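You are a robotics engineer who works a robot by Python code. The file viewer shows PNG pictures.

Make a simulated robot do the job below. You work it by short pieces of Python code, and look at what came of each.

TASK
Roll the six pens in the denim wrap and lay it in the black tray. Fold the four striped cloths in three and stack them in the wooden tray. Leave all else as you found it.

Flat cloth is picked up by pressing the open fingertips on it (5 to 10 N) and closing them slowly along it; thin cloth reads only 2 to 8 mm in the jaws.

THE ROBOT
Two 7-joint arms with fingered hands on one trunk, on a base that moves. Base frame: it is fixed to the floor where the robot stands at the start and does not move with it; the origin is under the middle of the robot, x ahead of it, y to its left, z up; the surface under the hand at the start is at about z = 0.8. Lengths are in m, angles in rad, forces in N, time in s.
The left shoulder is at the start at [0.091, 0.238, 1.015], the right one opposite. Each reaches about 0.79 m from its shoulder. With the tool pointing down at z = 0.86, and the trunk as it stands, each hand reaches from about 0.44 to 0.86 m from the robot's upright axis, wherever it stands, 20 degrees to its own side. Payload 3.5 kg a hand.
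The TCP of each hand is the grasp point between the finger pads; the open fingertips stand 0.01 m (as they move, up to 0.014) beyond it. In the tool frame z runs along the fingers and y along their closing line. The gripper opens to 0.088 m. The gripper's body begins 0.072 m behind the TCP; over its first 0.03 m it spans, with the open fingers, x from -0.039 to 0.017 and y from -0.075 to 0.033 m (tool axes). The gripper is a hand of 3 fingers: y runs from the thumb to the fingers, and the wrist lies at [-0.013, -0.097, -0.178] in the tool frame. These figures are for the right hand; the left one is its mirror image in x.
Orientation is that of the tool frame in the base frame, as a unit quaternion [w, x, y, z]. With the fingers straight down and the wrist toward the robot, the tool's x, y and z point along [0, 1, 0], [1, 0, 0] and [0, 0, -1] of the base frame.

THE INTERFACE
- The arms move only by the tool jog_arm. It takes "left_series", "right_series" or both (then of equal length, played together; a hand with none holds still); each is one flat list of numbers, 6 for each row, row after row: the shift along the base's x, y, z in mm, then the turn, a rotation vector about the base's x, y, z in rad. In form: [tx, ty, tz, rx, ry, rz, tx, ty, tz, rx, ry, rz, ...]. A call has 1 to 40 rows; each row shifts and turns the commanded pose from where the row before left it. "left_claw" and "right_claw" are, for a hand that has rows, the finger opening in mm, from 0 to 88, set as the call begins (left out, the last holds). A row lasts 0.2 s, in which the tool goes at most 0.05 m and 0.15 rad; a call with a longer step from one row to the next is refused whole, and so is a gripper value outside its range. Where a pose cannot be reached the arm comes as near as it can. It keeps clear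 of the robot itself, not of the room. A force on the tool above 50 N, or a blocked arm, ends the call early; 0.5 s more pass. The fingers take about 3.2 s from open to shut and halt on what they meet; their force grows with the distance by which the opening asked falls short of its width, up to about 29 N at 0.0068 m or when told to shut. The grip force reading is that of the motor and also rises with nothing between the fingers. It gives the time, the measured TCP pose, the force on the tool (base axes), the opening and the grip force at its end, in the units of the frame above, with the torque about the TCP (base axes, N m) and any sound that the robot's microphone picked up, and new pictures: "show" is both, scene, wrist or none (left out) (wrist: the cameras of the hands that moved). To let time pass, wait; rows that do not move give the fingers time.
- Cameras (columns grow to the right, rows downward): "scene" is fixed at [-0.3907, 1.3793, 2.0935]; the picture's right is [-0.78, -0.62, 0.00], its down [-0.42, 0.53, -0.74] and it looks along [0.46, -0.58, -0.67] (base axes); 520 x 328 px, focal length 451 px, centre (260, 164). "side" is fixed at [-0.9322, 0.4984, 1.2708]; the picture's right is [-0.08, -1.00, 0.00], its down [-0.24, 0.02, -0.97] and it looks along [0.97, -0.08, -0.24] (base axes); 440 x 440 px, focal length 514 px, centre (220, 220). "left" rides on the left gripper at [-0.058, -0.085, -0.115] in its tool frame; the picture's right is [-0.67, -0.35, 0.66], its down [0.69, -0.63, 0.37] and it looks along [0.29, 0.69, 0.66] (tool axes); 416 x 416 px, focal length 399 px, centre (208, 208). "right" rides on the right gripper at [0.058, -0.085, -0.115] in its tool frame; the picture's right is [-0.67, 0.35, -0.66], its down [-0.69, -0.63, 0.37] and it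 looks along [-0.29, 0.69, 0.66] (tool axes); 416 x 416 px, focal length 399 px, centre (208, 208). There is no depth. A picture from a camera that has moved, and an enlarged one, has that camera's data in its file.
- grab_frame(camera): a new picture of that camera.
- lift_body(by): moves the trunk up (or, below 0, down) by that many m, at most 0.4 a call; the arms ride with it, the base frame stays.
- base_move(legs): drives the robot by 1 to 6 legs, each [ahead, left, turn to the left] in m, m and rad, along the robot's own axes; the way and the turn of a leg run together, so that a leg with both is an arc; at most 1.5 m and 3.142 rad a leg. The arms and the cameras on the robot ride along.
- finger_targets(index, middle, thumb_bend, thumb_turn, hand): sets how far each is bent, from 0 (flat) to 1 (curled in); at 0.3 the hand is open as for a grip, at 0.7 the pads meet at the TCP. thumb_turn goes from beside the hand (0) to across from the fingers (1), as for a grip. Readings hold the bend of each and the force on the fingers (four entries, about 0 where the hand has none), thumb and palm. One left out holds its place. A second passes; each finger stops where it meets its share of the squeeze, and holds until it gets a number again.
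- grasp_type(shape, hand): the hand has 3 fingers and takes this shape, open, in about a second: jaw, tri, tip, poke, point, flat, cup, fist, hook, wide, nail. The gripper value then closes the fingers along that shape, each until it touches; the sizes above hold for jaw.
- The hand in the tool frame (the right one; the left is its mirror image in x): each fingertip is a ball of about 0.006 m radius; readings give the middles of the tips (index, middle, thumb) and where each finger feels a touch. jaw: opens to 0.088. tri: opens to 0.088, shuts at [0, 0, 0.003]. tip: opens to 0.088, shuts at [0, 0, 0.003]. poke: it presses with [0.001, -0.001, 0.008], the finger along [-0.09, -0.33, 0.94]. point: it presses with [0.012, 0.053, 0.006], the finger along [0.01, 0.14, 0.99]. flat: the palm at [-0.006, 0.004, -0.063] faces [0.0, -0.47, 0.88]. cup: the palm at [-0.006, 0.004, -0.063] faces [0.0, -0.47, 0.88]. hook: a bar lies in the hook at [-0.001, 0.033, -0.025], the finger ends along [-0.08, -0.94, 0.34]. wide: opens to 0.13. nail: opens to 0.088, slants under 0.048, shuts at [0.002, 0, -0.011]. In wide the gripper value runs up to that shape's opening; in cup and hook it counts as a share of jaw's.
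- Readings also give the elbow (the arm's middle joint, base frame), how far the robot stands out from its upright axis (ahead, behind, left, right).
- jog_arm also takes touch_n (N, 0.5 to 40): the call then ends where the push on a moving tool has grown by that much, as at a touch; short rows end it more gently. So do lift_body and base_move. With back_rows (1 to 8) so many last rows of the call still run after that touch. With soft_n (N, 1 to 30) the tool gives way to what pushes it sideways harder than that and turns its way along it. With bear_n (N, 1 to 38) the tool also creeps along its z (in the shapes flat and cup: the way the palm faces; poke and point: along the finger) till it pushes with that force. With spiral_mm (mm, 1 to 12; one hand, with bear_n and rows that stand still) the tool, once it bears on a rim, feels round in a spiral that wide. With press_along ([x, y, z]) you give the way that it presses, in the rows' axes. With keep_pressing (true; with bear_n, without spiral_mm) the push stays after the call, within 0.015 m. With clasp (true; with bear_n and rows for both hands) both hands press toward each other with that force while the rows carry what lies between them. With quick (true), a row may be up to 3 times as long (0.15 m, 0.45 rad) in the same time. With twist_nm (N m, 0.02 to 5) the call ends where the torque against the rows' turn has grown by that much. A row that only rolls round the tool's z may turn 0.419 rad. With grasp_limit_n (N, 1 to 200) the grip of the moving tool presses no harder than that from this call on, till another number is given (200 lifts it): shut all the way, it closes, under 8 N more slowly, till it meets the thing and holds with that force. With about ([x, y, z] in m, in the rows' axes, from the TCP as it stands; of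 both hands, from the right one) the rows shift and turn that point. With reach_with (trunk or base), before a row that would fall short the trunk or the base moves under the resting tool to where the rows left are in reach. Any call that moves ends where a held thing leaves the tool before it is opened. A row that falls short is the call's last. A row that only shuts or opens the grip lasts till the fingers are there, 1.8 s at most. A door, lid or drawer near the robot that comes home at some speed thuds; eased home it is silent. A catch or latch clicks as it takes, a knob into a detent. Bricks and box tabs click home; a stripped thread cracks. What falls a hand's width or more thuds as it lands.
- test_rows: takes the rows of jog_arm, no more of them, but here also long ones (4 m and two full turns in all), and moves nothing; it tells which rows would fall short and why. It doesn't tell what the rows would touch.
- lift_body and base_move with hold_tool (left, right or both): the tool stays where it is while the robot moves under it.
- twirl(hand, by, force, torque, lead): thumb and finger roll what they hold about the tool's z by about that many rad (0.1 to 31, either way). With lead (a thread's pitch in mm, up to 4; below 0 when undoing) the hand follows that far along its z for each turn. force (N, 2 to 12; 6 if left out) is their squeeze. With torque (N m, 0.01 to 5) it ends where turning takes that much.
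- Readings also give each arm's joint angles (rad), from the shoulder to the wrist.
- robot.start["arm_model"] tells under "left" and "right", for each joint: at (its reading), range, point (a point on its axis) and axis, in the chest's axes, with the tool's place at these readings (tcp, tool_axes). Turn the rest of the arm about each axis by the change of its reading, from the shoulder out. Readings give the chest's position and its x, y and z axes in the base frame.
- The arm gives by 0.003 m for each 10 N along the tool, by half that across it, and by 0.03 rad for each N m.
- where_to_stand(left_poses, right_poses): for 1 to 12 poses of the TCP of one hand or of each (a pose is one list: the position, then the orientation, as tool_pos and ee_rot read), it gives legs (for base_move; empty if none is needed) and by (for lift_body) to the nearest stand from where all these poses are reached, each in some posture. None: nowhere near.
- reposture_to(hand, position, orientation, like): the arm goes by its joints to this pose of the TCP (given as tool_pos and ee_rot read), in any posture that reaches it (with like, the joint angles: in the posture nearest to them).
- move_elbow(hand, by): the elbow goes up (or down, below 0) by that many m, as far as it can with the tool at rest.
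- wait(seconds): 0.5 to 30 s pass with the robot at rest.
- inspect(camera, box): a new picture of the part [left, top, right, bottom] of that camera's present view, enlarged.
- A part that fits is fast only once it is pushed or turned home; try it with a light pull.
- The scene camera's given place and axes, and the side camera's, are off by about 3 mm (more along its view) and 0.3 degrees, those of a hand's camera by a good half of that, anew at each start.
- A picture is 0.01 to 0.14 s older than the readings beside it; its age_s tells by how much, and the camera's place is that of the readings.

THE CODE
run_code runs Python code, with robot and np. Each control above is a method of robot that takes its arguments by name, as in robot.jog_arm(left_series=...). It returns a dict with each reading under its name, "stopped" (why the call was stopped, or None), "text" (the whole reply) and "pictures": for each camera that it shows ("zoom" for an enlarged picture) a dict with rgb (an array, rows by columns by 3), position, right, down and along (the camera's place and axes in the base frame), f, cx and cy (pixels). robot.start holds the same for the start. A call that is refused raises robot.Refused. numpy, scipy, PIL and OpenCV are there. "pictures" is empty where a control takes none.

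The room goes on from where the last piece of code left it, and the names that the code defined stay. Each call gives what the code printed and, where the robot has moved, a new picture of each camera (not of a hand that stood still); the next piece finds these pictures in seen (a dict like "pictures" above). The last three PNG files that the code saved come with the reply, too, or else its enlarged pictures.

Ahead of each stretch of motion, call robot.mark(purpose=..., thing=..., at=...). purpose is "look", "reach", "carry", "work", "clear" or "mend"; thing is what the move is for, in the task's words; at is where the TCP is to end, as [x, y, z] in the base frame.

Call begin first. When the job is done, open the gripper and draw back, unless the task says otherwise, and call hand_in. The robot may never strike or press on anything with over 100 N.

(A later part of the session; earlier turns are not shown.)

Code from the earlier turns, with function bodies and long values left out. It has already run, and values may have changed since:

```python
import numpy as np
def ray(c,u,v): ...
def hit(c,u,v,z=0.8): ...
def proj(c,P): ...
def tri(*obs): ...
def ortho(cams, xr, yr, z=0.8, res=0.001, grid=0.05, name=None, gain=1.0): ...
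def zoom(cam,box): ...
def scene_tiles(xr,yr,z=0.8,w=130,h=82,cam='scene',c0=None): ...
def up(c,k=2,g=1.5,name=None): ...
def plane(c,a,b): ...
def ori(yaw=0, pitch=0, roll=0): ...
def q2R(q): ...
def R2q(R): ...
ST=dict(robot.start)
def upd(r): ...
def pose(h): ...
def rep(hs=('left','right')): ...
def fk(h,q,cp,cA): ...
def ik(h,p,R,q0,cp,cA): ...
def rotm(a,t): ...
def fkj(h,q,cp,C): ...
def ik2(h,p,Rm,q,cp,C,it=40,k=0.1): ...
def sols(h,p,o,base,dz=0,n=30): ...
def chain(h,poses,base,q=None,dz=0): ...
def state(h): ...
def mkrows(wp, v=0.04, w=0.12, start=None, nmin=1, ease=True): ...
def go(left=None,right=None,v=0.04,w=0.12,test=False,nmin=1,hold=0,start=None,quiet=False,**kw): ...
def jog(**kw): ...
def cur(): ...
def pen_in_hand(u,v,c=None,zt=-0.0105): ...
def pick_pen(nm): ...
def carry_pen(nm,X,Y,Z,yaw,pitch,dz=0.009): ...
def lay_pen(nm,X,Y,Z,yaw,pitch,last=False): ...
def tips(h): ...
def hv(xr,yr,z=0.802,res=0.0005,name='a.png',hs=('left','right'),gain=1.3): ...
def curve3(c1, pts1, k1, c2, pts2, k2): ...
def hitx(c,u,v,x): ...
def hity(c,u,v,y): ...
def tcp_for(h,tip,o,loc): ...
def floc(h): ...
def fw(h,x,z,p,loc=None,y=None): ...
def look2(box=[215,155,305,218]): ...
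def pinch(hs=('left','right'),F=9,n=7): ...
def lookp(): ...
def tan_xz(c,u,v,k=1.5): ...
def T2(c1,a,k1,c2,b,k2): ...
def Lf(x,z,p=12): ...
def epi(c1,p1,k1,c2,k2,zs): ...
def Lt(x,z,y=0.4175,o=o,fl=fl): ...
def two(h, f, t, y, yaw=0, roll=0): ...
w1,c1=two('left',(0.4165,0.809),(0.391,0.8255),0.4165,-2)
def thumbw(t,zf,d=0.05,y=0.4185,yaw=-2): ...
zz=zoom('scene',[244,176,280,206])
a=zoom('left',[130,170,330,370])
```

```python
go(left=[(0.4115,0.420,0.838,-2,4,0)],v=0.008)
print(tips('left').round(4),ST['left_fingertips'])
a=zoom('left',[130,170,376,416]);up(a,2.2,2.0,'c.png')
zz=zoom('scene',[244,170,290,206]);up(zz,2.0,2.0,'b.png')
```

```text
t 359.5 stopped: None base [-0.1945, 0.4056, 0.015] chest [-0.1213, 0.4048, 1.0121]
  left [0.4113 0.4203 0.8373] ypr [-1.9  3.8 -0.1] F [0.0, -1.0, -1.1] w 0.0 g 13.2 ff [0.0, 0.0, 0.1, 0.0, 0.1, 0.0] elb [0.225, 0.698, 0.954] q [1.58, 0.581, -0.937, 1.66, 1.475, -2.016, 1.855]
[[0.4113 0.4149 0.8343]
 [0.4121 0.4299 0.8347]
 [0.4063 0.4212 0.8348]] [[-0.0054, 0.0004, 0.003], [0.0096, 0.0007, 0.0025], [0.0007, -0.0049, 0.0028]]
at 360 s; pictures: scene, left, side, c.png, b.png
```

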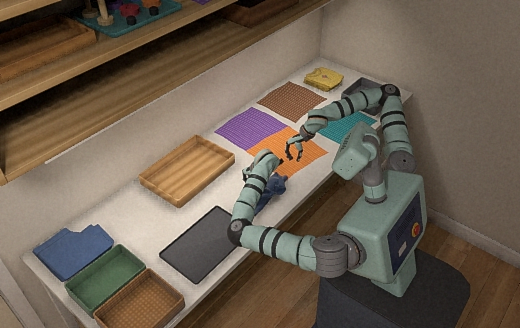

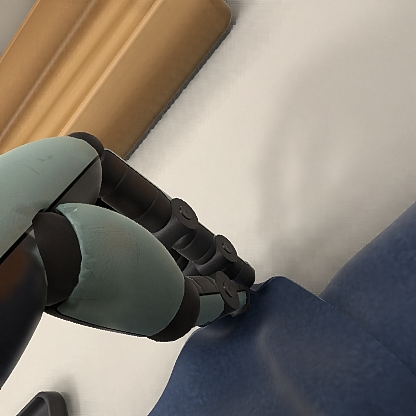

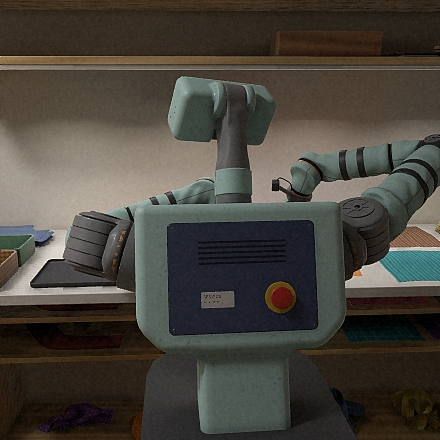

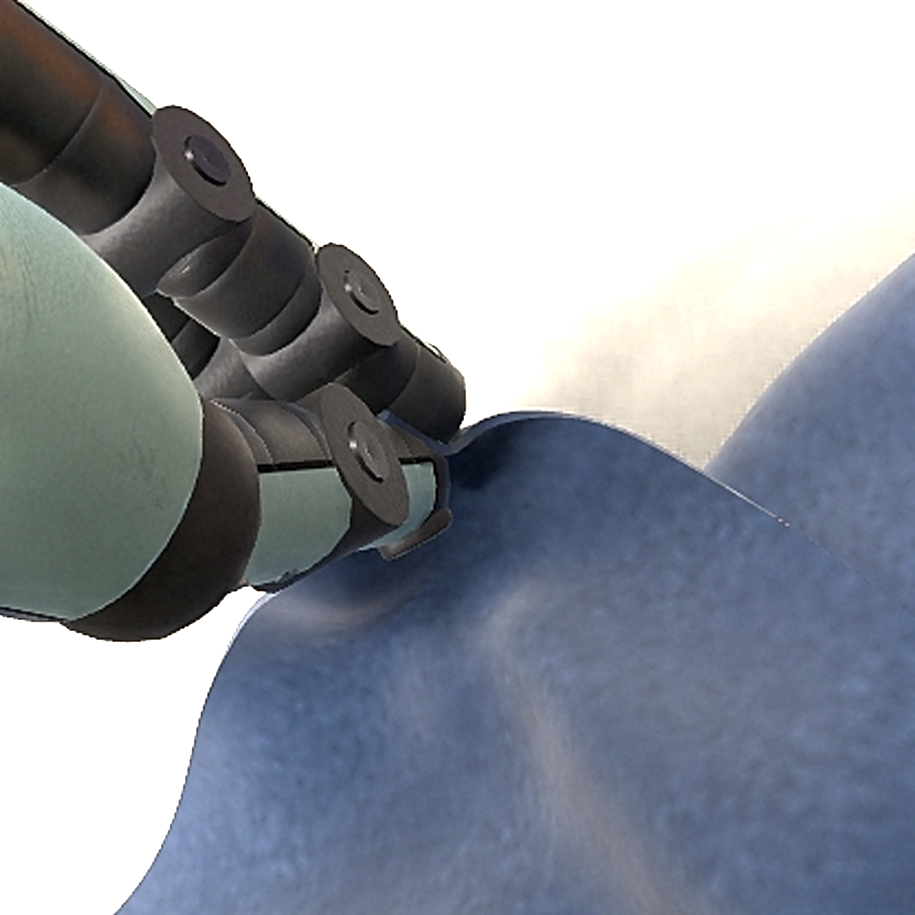

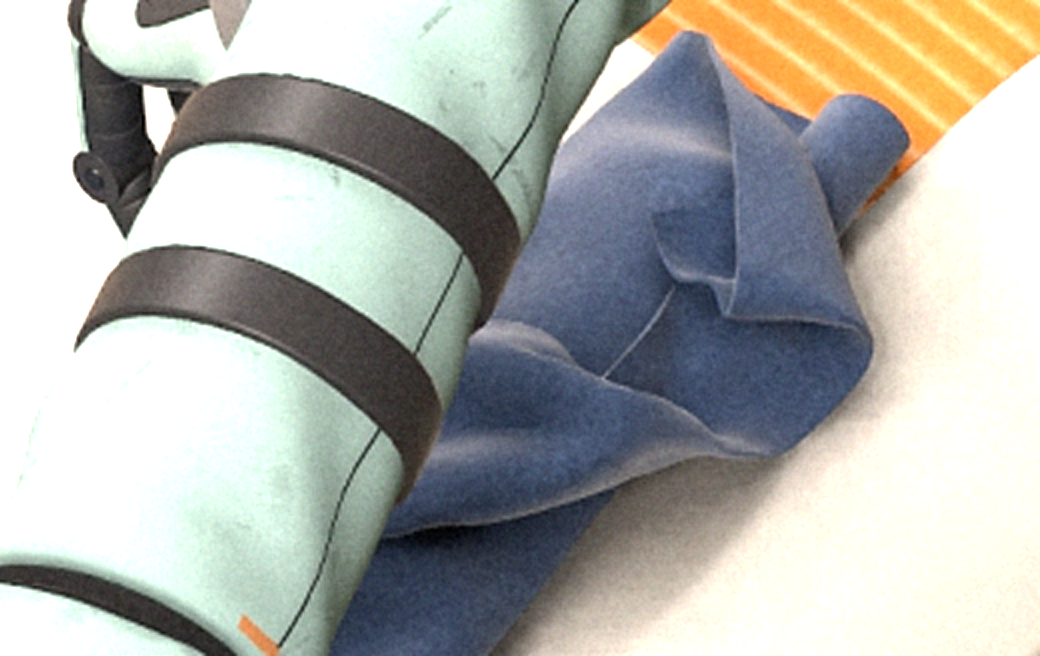

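```python
robot.mark(purpose='work',thing='denim wrap',at=[0.29,0.505,0.855])
Lw=[(0.388,0.438,0.875,-2,6,0),(0.350,0.465,0.892,0,4,-3),(0.312,0.492,0.880,2,2,-5),(0.290,0.505,0.855,3,0,-5)]
r=go(left=Lw+[(0.28,0.508,0.82,4,-3,-5)],v=0.02,test=True)
if 'every row is in reach' in r['text']:
    go(left=Lw,v=0.018)
    print(ST['left_fingertips'])
    z,l,r_=look2([240,165,300,220])
```

```text
12 rows: every row is in reach
left fingertips at the last pose, as now bent (base frame): [[0.282, 0.502, 0.818], [0.281, 0.517, 0.816], [0.276, 0.508, 0.818]]
t 364.5 stopped: None base [-0.1945, 0.4056, 0.015] chest [-0.1217, 0.4052, 1.0123]
  left [0.2899 0.5048 0.8549] ypr [ 3.   0.5 -4.6] F [0.4, 0.3, -0.4] w 0.0 g 13.5 ff [0.0, 0.0, 0.1, 0.0, 0.0, 0.1] elb [0.182, 0.809, 0.978] q [1.492, 0.977, -0.932, 2.346, 1.689, -2.169, 2.363]
[[-0.0063, 0.0006, 0.0035], [0.0096, 0.0009, 0.0036], [0.001, -0.0034, 0.0023]]
at 365 s; pictures: scene, left, side, b.png, c.png
```

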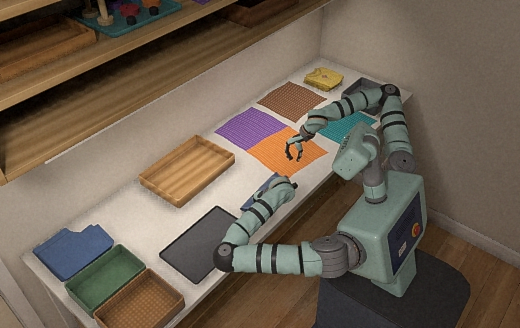

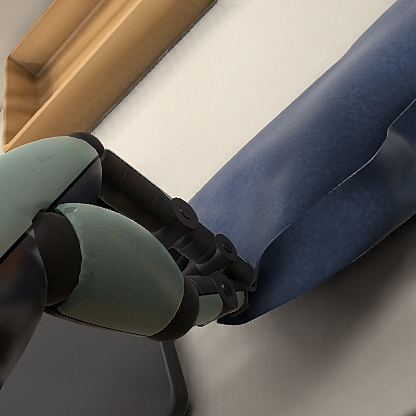

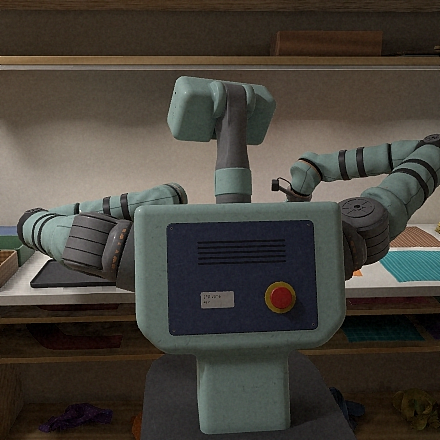

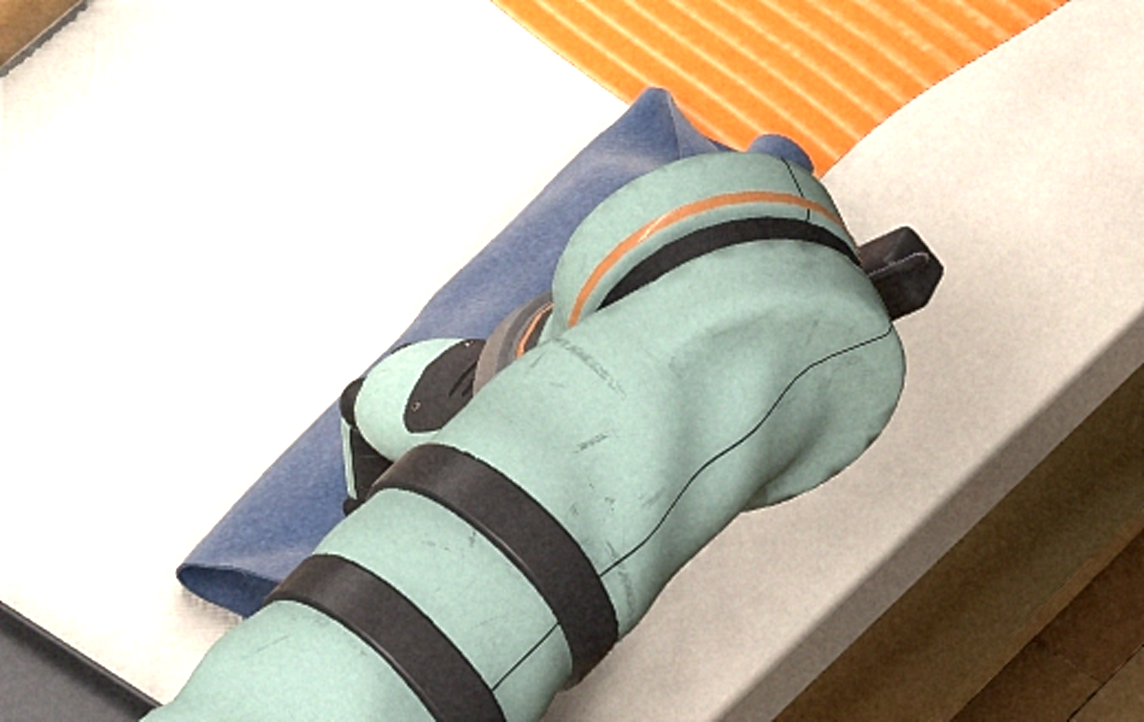

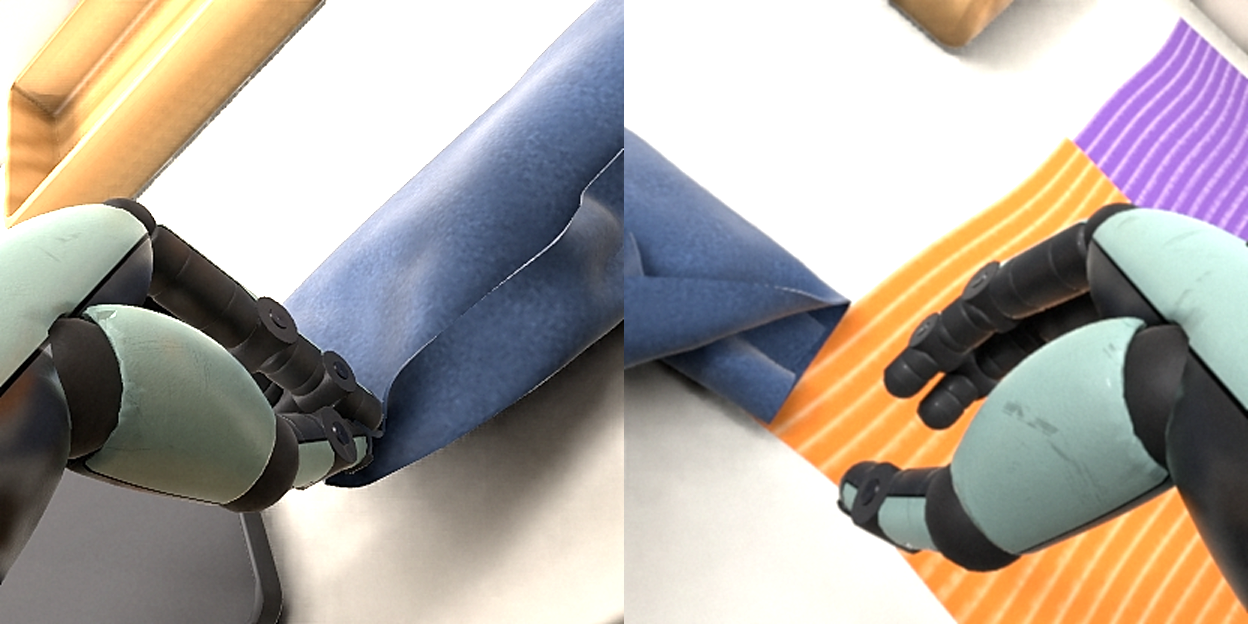

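```python
robot.mark(purpose='reach',thing='denim wrap',at=[0.358,0.335,0.872])
Rw=[(0.350,0.30,0.888,5,18,10),(0.358,0.335,0.872,5,22,6)]
r=go(right=Rw,v=0.02,test=True)
if 'every row is in reach' in r['text']:
    go(right=Rw,v=0.02,right_claw=28)
    z,l,r_=look2([250,165,295,205])
    hv((0.24,0.44),(0.25,0.55),z=0.825,res=0.0005,gain=1.8)
```

```text
6 rows: every row is in reach
right fingertips at the last pose, as now bent (base frame): [[0.372, 0.343, 0.864], [0.372, 0.329, 0.862], [0.342, 0.335, 0.876]]
t 366.4 stopped: None base [-0.1945, 0.4056, 0.015] chest [-0.1214, 0.4058, 1.0122]
  right [0.3581 0.3357 0.8723] ypr [ 4.9 22.2  6.2] F [1.4, -2.0, -1.1] w 0.0289 g 0.1 ff [0.0, 0.0, 0.0, 0.1, 0.0, 0.0] elb [0.194, 0.058, 1.139] q [2.211, 0.995, -1.737, 1.775, -1.773, 1.307, -2.316]
at 366 s; pictures: scene, right, side, b.png, c.png, a.png
```

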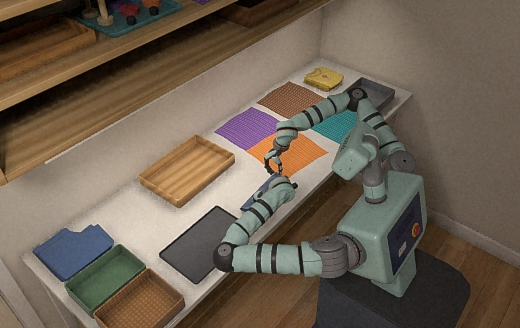

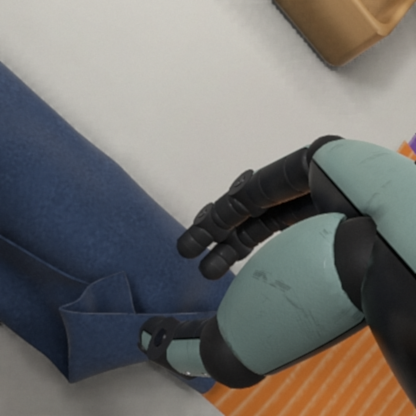

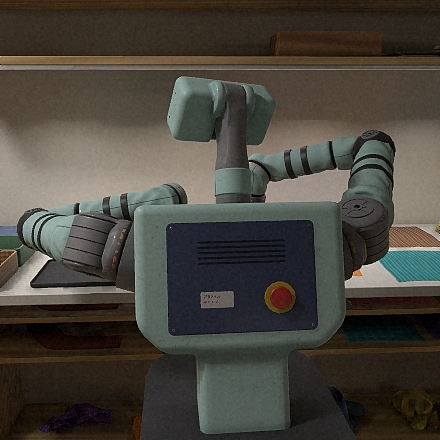

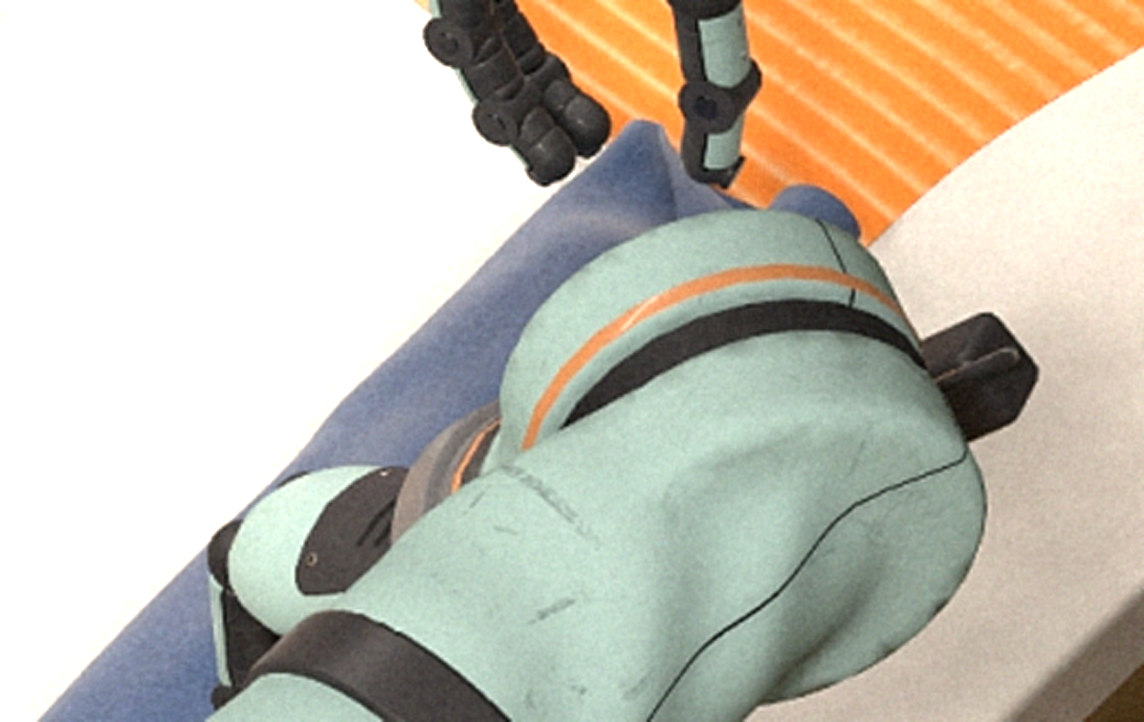

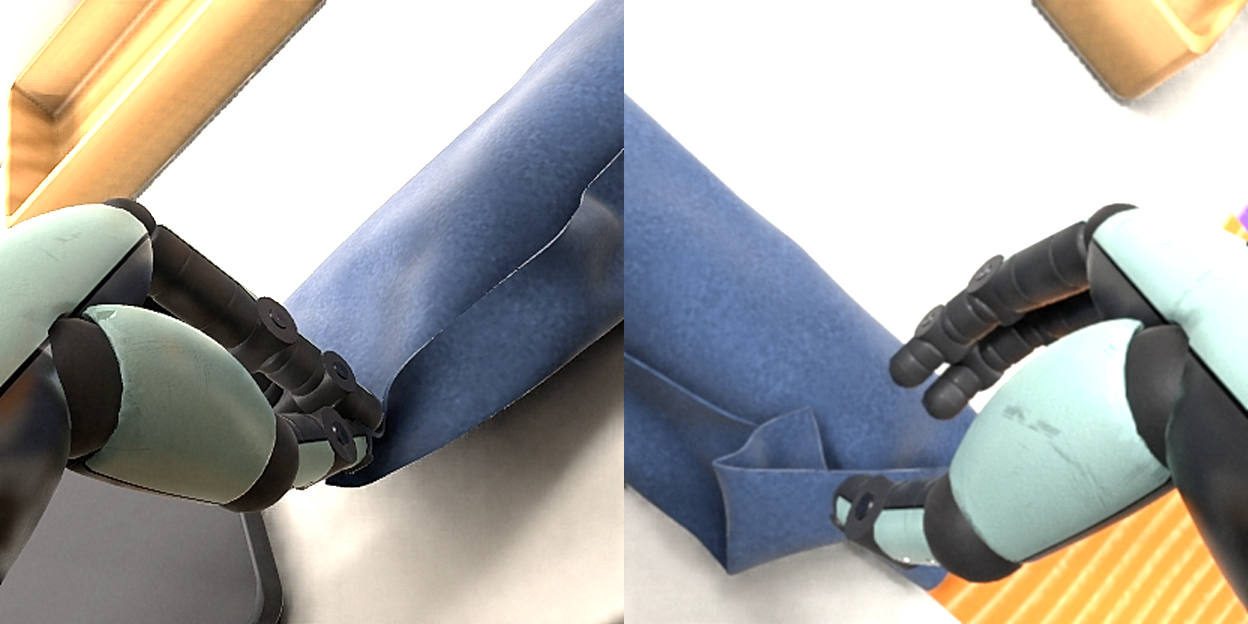

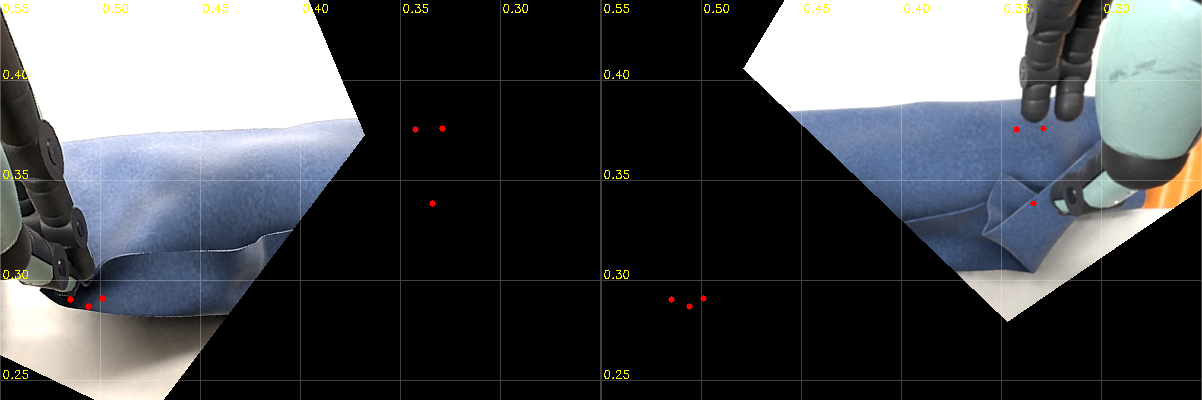

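```python
b=zoom('right',[0,220,196,416]);up(b,2.2,2.2,'c.png')
for n,ps,pb in [('P',(725,315),(712-624,461)),('corner',(655,212),(812-624,407)),('mid',(668,270),(757-624,425)),('foldend',(868,335),(730-624,574))]:
    print(n,T2(zz,ps,2.0,r_,pb,1.5))
```

```text
P (array([0.325 , 0.3627, 0.8356]), 0.0025)
corner (array([0.3529, 0.3524, 0.8412]), 0.0017)
mid (array([0.3406, 0.3611, 0.838 ]), 0.0034)
foldend (array([0.3055, 0.3355, 0.8213]), 0.0031)
at 366 s; pictures: c.png
```

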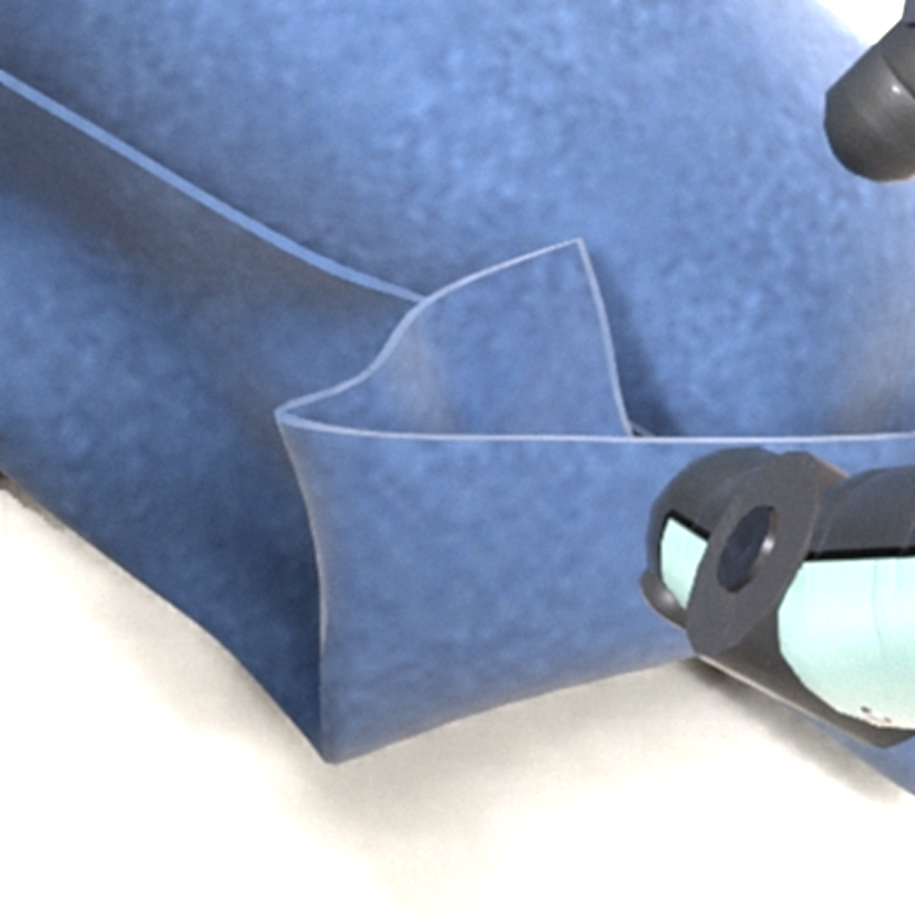

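```python
robot.mark(purpose='reach',thing='denim wrap',at=[0.355,0.356,0.844])
Q=np.array([0.349,0.3526,0.8422])
Rw=[tuple(Q+[0.008,0.003,0.018])+(27,25,2),tuple(Q+[0.007,0.004,0.0015])+(28,25,0)]
r=go(right=Rw,v=0.008,test=True)
if 'every row is in reach' in r['text']:
    go(right=Rw,v=0.008,w=0.1,right_claw=20,hold=1)
    print(tips('right').round(4))
    b=zoom('right',[60,200,260,400]);up(b,2.2,2.2,'c.png')
    zz=zoom('scene',[262,168,286,188]);up(zz,2.0,2.0,'b.png')
```

```text
8 rows: every row is in reach
right fingertips at the last pose, as now bent (base frame): [[0.369, 0.369, 0.832], [0.375, 0.357, 0.832], [0.339, 0.348, 0.85]]
t 368.5 stopped: None base [-0.1945, 0.4056, 0.015] chest [-0.1213, 0.406, 1.0122]
  right [0.3556 0.3565 0.8439] ypr [27.9 24.7 -0.3] F [1.0, -3.0, 1.0] w 0.02 g 0.1 ff [0.1, 0.0, 0.0, 0.0, 0.1, 0.1] elb [0.213, 0.095, 1.126] q [2.178, 0.853, -1.749, 1.67, -1.735, 1.302, -2.758]
[[0.3642 0.3668 0.8344]
 [0.3715 0.3546 0.8343]
 [0.3412 0.3493 0.8494]]
at 368 s; pictures: scene, right, side, c.png, b.png
```

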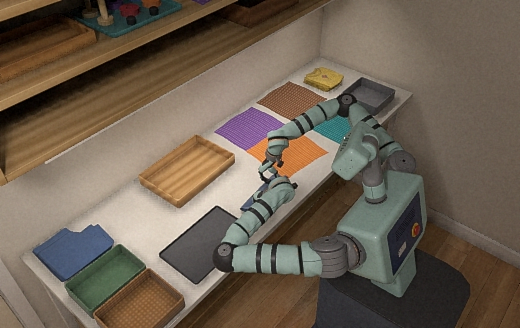

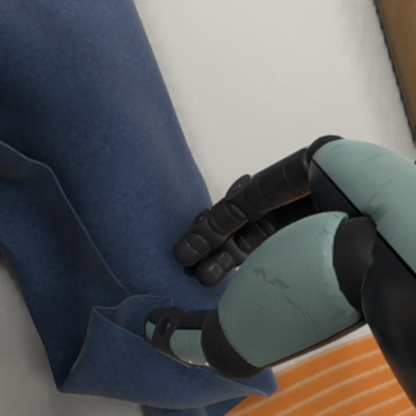

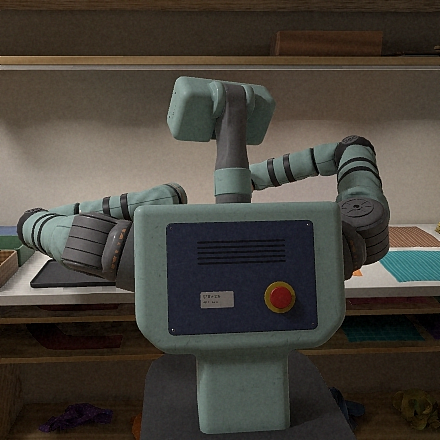

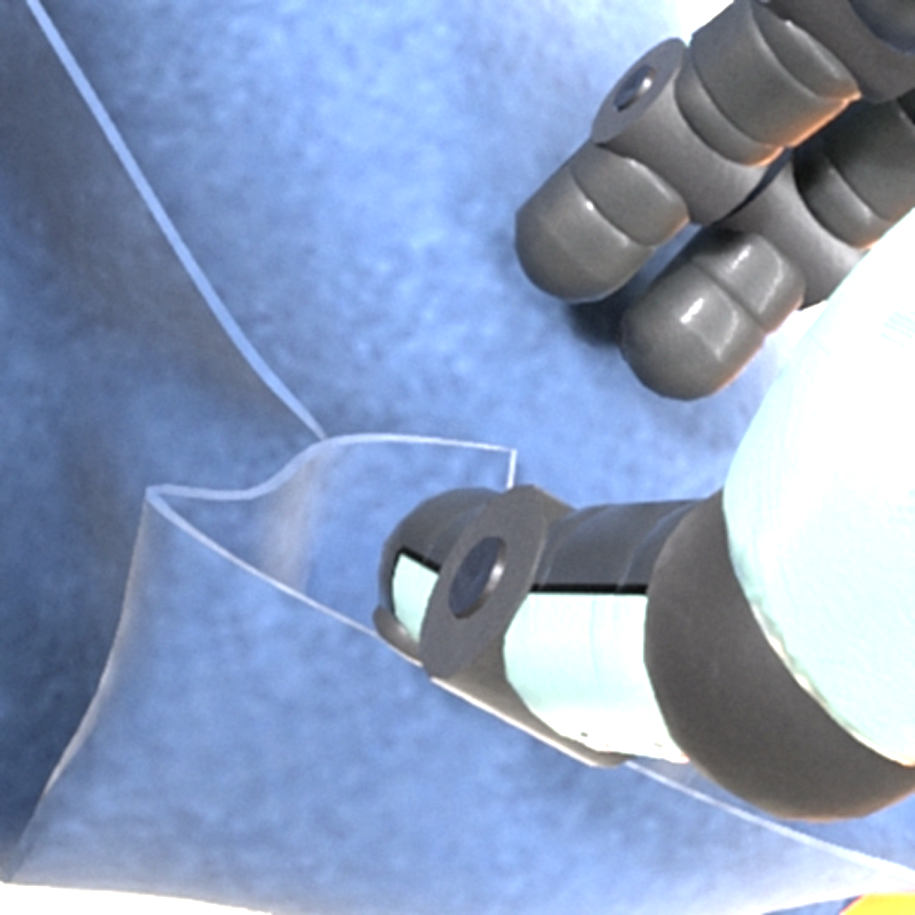

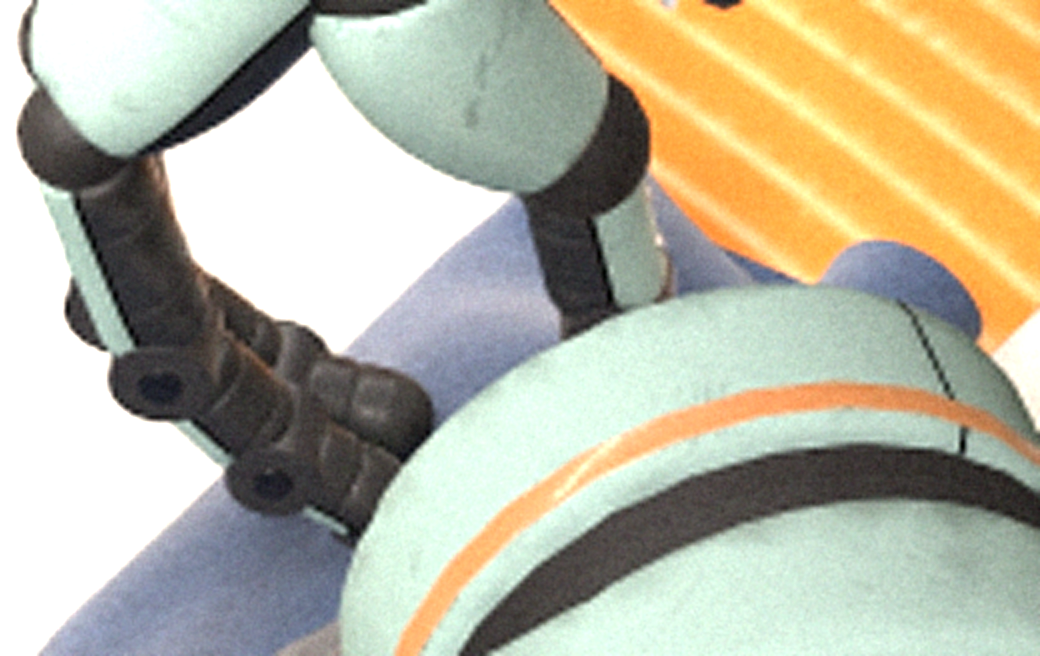

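```python
for n,p1,p2 in [('P',(712-624,461),(148,490)),('corner',(812-624,407),(514,451))]:
    print(n,T2(r_,p1,1.5,b,p2,2.2), T2(zz if False else r_,p1,1.5,b,p2,2.2)[1])
print(r_['position'],b['position'])
```

```text
P (array([0.3227, 0.3608, 0.8355]), 0.0005) 0.0005
corner (array([0.3525, 0.35  , 0.8331]), 0.0003) 0.0003
[0.3226 0.3772 1.0167] [0.3039 0.3941 0.9842]
at 368 s; pictures: none, as the robot has not moved
```

```python
Rw=[(0.3555,0.3560,0.8395,28,27,0),(0.3470,0.3505,0.8392,28,27,0)]
go(right=Rw,v=0.003,hold=1)
print(tips('right').round(4))
b2=zoom('right',[60,200,260,400]);up(b2,2.2,2.2,'c.png')
```

```text
t 370.2 stopped: None base [-0.1945, 0.4056, 0.015] chest [-0.1212, 0.4059, 1.0122]
  right [0.3472 0.3506 0.8388] ypr [28.3 27.3  0.3] F [1.5, -1.2, 0.4] w 0.02 g 0.0 ff [0.0, 0.1, 0.0, 0.1, 0.0, 0.0] elb [0.213, 0.093, 1.124] q [2.169, 0.86, -1.752, 1.677, -1.71, 1.321, -2.782]
[[0.3554 0.3608 0.8288]
 [0.3627 0.3486 0.8286]
 [0.3331 0.3435 0.845 ]]
at 371 s; pictures: scene, right, side, c.png
```

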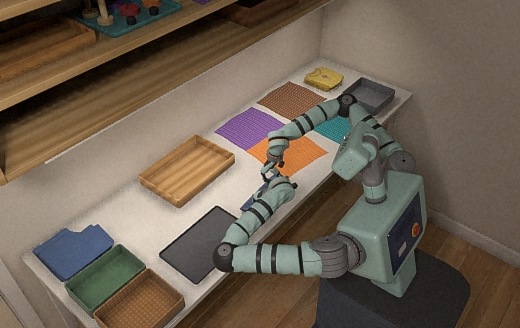

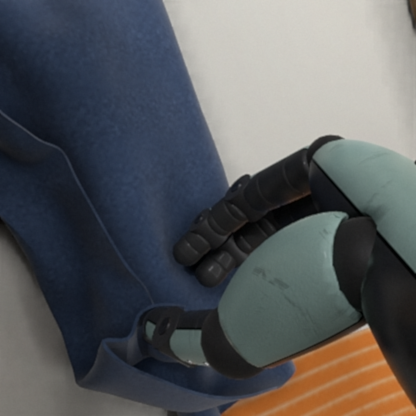

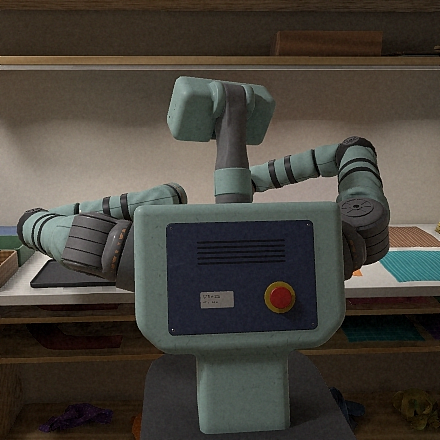

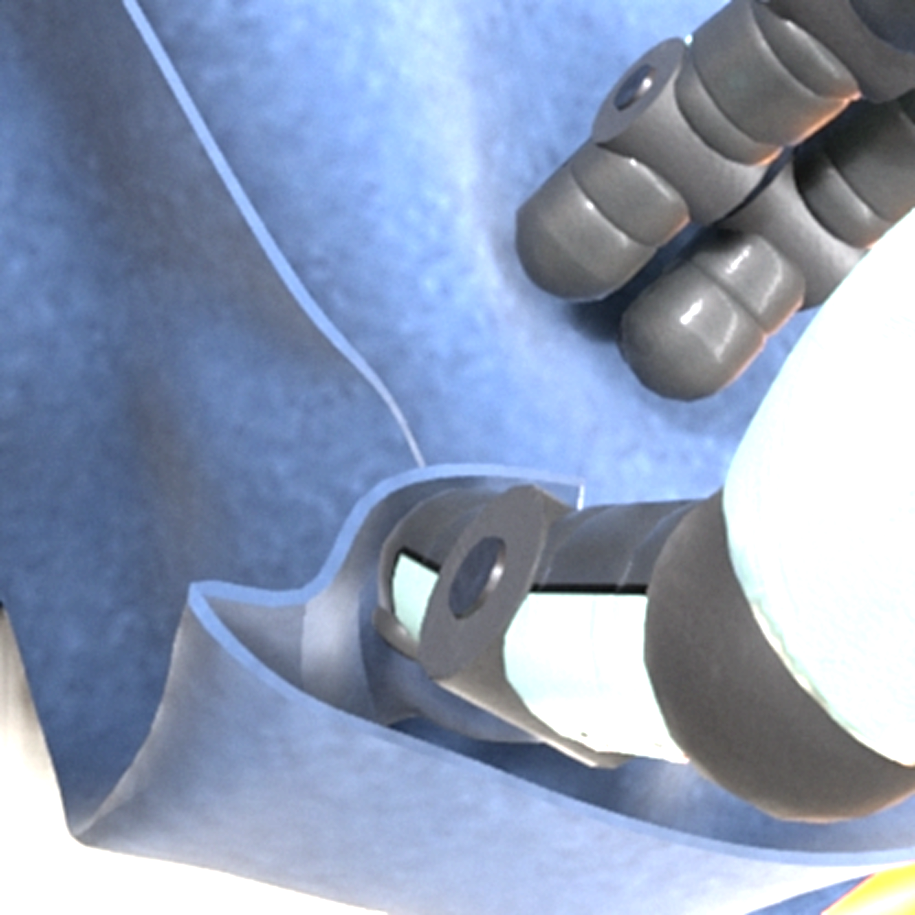

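```python
w=tcp_for('right',(0.3335,0.3435,0.8425),(28,8,0),np.array([0,-0.016,0.003]))
go(right=[w],v=0.003,w=0.08,hold=1)
print(tips('right').round(4))
b3=zoom('right',[60,200,260,400]);up(b3,2.2,2.2,'c.png')
zz=zoom('scene',[262,168,286,188]);up(zz,2.0,2.0,'b.png')
```

```text
t 372.2 stopped: None base [-0.1945, 0.4056, 0.015] chest [-0.1212, 0.4058, 1.0117]
  right [0.3473 0.3513 0.8434] ypr [27.8  7.8 -0.2] F [-1.7, -0.4, -2.4] w 0.02 g 0.0 ff [0.0, 0.0, 0.0, 0.0, 0.1, 0.1] elb [0.194, 0.051, 1.132] q [2.185, 1.014, -1.773, 1.988, -2.068, 1.063, -2.334]
[[0.3579 0.3627 0.8379]
 [0.3652 0.3504 0.8381]
 [0.3321 0.3437 0.844 ]]
at 372 s; pictures: scene, right, side, c.png, b.png
```

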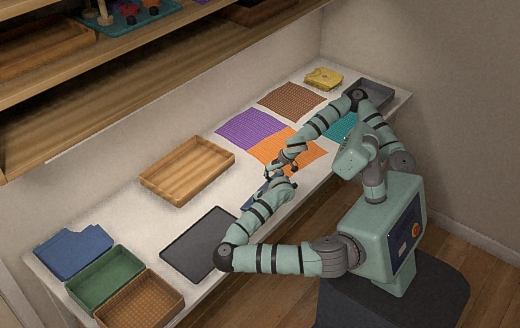

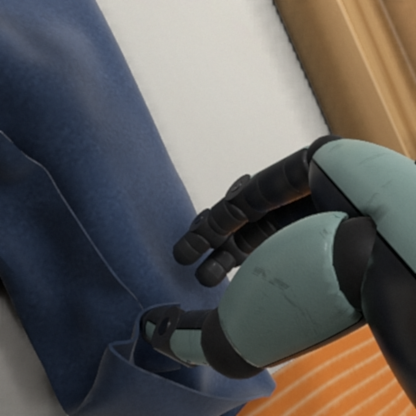

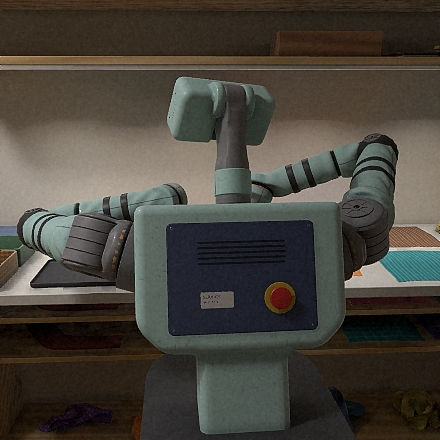

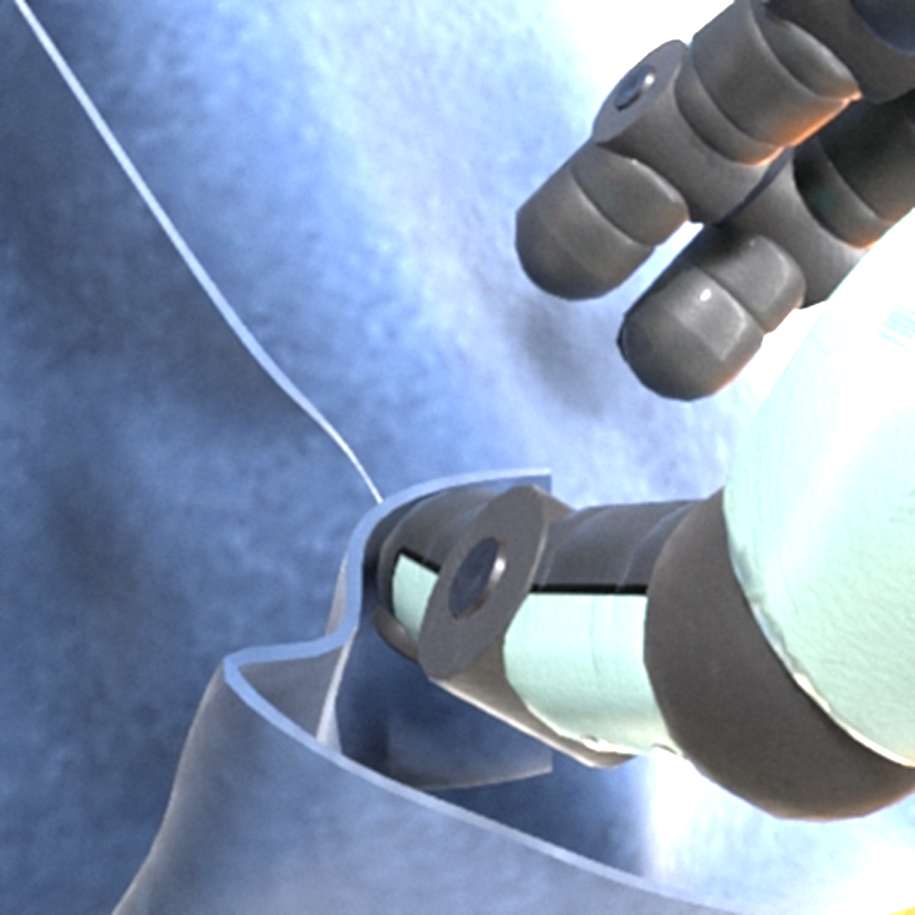

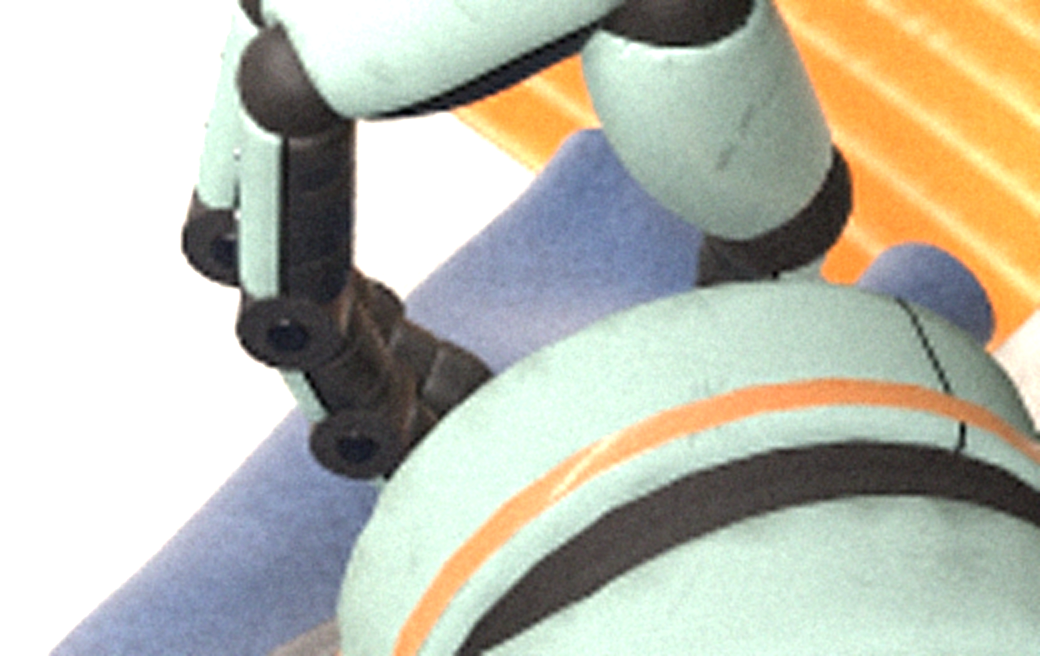

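```python
print('corner',T2(b2,(583,484),2.2,b3,(551,470),2.2))
print('P',T2(b2,(192,586),2.2,b3,(225,660),2.2))
print('bend',T2(b2,(315,590),2.2,b3,(345,635),2.2))
print('top edge');epi(b3,(450,483),2.2,b2,2.2,(0.832,0.836,0.84,0.844,0.848))
print(b2['position'],b3['position'])
```

```text
corner (array([0.3436, 0.3441, 0.8417]), 0.0012)
P (array([0.3143, 0.3451, 0.8341]), 0.0014)
bend (array([0.3223, 0.3423, 0.8378]), 0.0008)
top edge
    [0.3393 0.3467 0.832 ] [476. 445.]
    [0.337  0.3474 0.836 ] [464. 457.]
    [0.3347 0.3481 0.84  ] [451. 470.]
    [0.3325 0.3487 0.844 ] [438. 483.]
    [0.3302 0.3494 0.848 ] [423. 497.]
[0.3013 0.3896 0.9808] [0.2607 0.37   0.9694]
at 372 s; pictures: none, as the robot has not moved
```

```python
w1=tcp_for('right',(0.3315,0.340,0.838),(28,10,0),np.array([0,-0.016,0.003]))
w2=tcp_for('right',(0.3315,0.340,0.8385),(28,22,0),np.array([0,-0.006,0.003]))
go(right=[w1],v=0.003,w=0.08,quiet=True)
go(right=[w2],v=0.003,w=0.06,nmin=4,right_claw=0,grasp_limit_n=13,hold=2)
print(tips('right').round(4),ST['right_fingertips'])
b3=zoom('right',[60,216,260,416]);up(b3,2.2,2.2,'c.png')
```

```text
t 375.5 stopped: None base [-0.1945, 0.4056, 0.015] chest [-0.1211, 0.4058, 1.0117]
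  right [0.3376 0.3434 0.8394] ypr [28.  22.2 -0.2] F [0.8, -0.8, 0.6] w 0.0 g 13.0 ff [0.0, 0.0, 0.1, 0.0, 0.0, 0.1] elb [0.203, 0.074, 1.133] q [2.201, 0.934, -1.784, 1.82, -1.777, 1.22, -2.642]
[[0.3356 0.3476 0.8357]
 [0.3393 0.3332 0.8374]
 [0.3361 0.3401 0.838 ]] [[0.0047, 0.0016, 0.0033], [-0.0098, -0.0023, 0.0031], [-0.0022, -0.0021, 0.0024]]
at 376 s; pictures: scene, right, side, c.png
```

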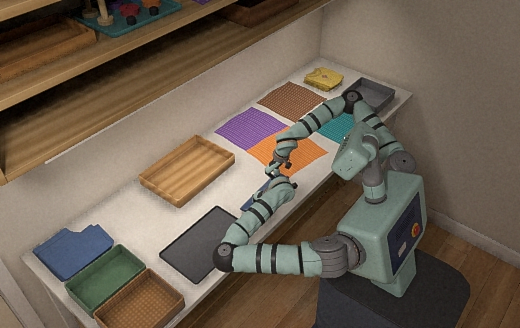

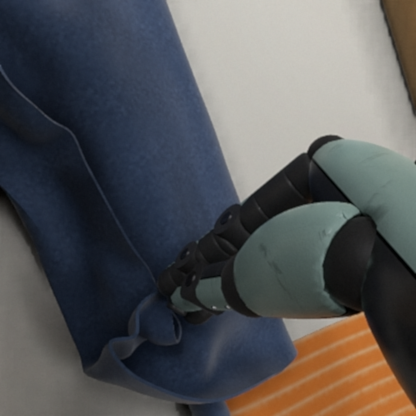

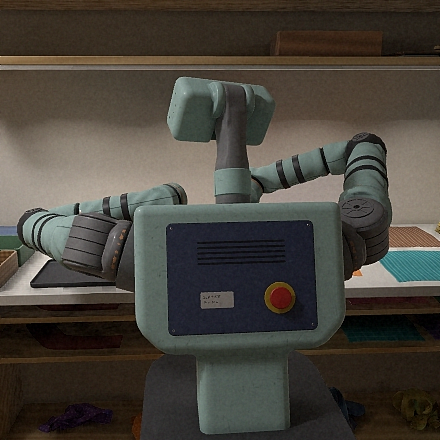

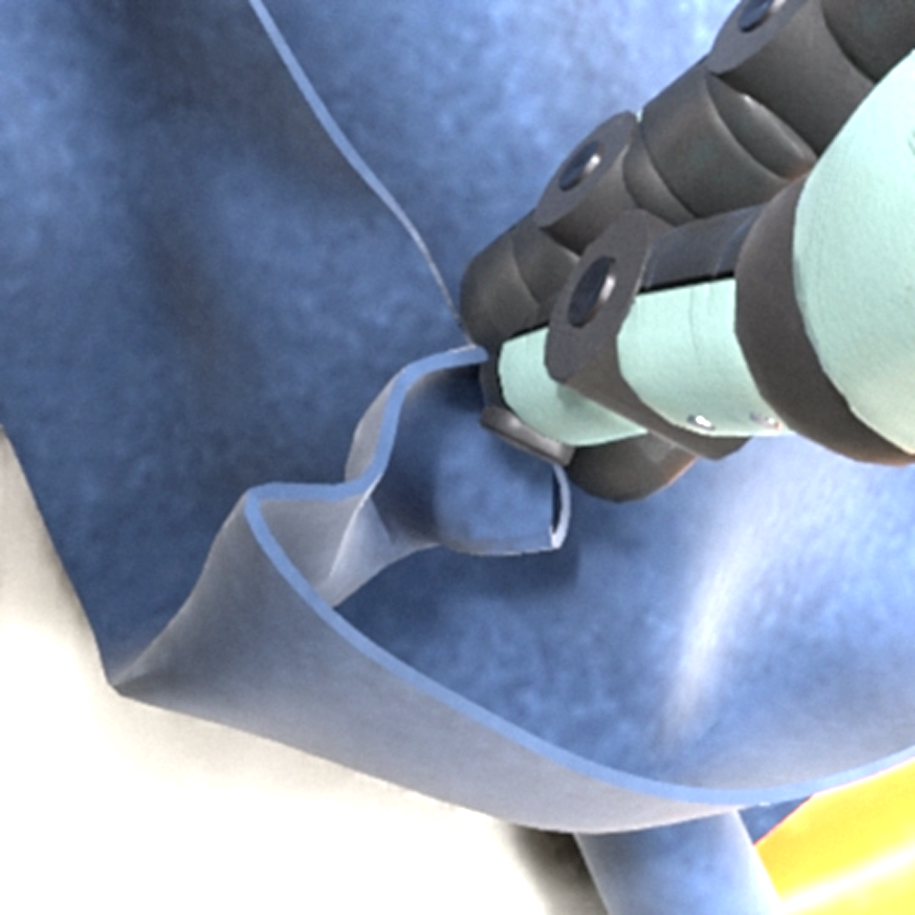

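```python
robot.mark(purpose='work',thing='denim wrap',at=[0.28,0.285,0.85])
Rw=[(0.328,0.330,0.853,24,22,2),(0.305,0.305,0.858,17,20,4),(0.285,0.288,0.852,11,19,5)]
Lw=[(0.289,0.505,0.855,3,3,-5),(0.285,0.504,0.853,3,8,-5),(0.278,0.503,0.85,3,13,-5)]
r=go(left=Lw+[(0.255,0.503,0.825,3,18,-5)],right=Rw+[(0.268,0.275,0.825,6,18,5)],v=0.012,test=True)
if 'every row is in reach' in r['text']:
    go(left=Lw,right=Rw,v=0.012)
    print(ST['right_fingertips'],ST['left_fingertips'])
    z,l,r_=look2([245,160,305,215])
    hv((0.22,0.42),(0.24,0.55),z=0.825,res=0.0005,gain=1.8)
```

```text
11 rows: every row is in reach
left fingertips at the last pose, as now bent (base frame): [[0.255, 0.497, 0.822], [0.255, 0.511, 0.821], [0.251, 0.503, 0.824]]
right fingertips at the last pose, as now bent (base frame): [[0.266, 0.28, 0.822], [0.266, 0.264, 0.82], [0.267, 0.273, 0.822]]
t 378.7 stopped: None base [-0.1945, 0.4056, 0.015] chest [-0.1214, 0.4055, 1.0117]
  left [0.2778 0.5032 0.8503] ypr [ 3.2 12.6 -5.1] F [2.1, -0.4, -0.8] w 0.0 g 12.9 ff [0.1, 0.0, 0.0, 0.0, 0.0, 0.0] elb [0.184, 0.808, 0.986] q [1.525, 0.986, -0.922, 2.25, 1.894, -2.114, 2.306]
  right [0.2839 0.2876 0.8518] ypr [11.  19.1  5.4] F [0.8, -2.1, 0.6] w 0.0 g 3.5 ff [0.0, 0.2, 0.0, 0.0, 0.0, 0.1] elb [0.1539, -0.003, 1.141] q [2.222, 1.237, -1.789, 2.183, -1.927, 1.22, -2.19]
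[[0.0056, 0.0026, 0.0044], [-0.0102, 0.0026, 0.0043], [-0.0027, -0.0032, 0.0017]] [[-0.006, 0.0002, 0.0026], [0.0087, 0.0017, 0.0042], [0.0021, -0.0028, 0.0012]]
at 381 s; pictures: scene, right, left, side, b.png, c.png, a.png
```

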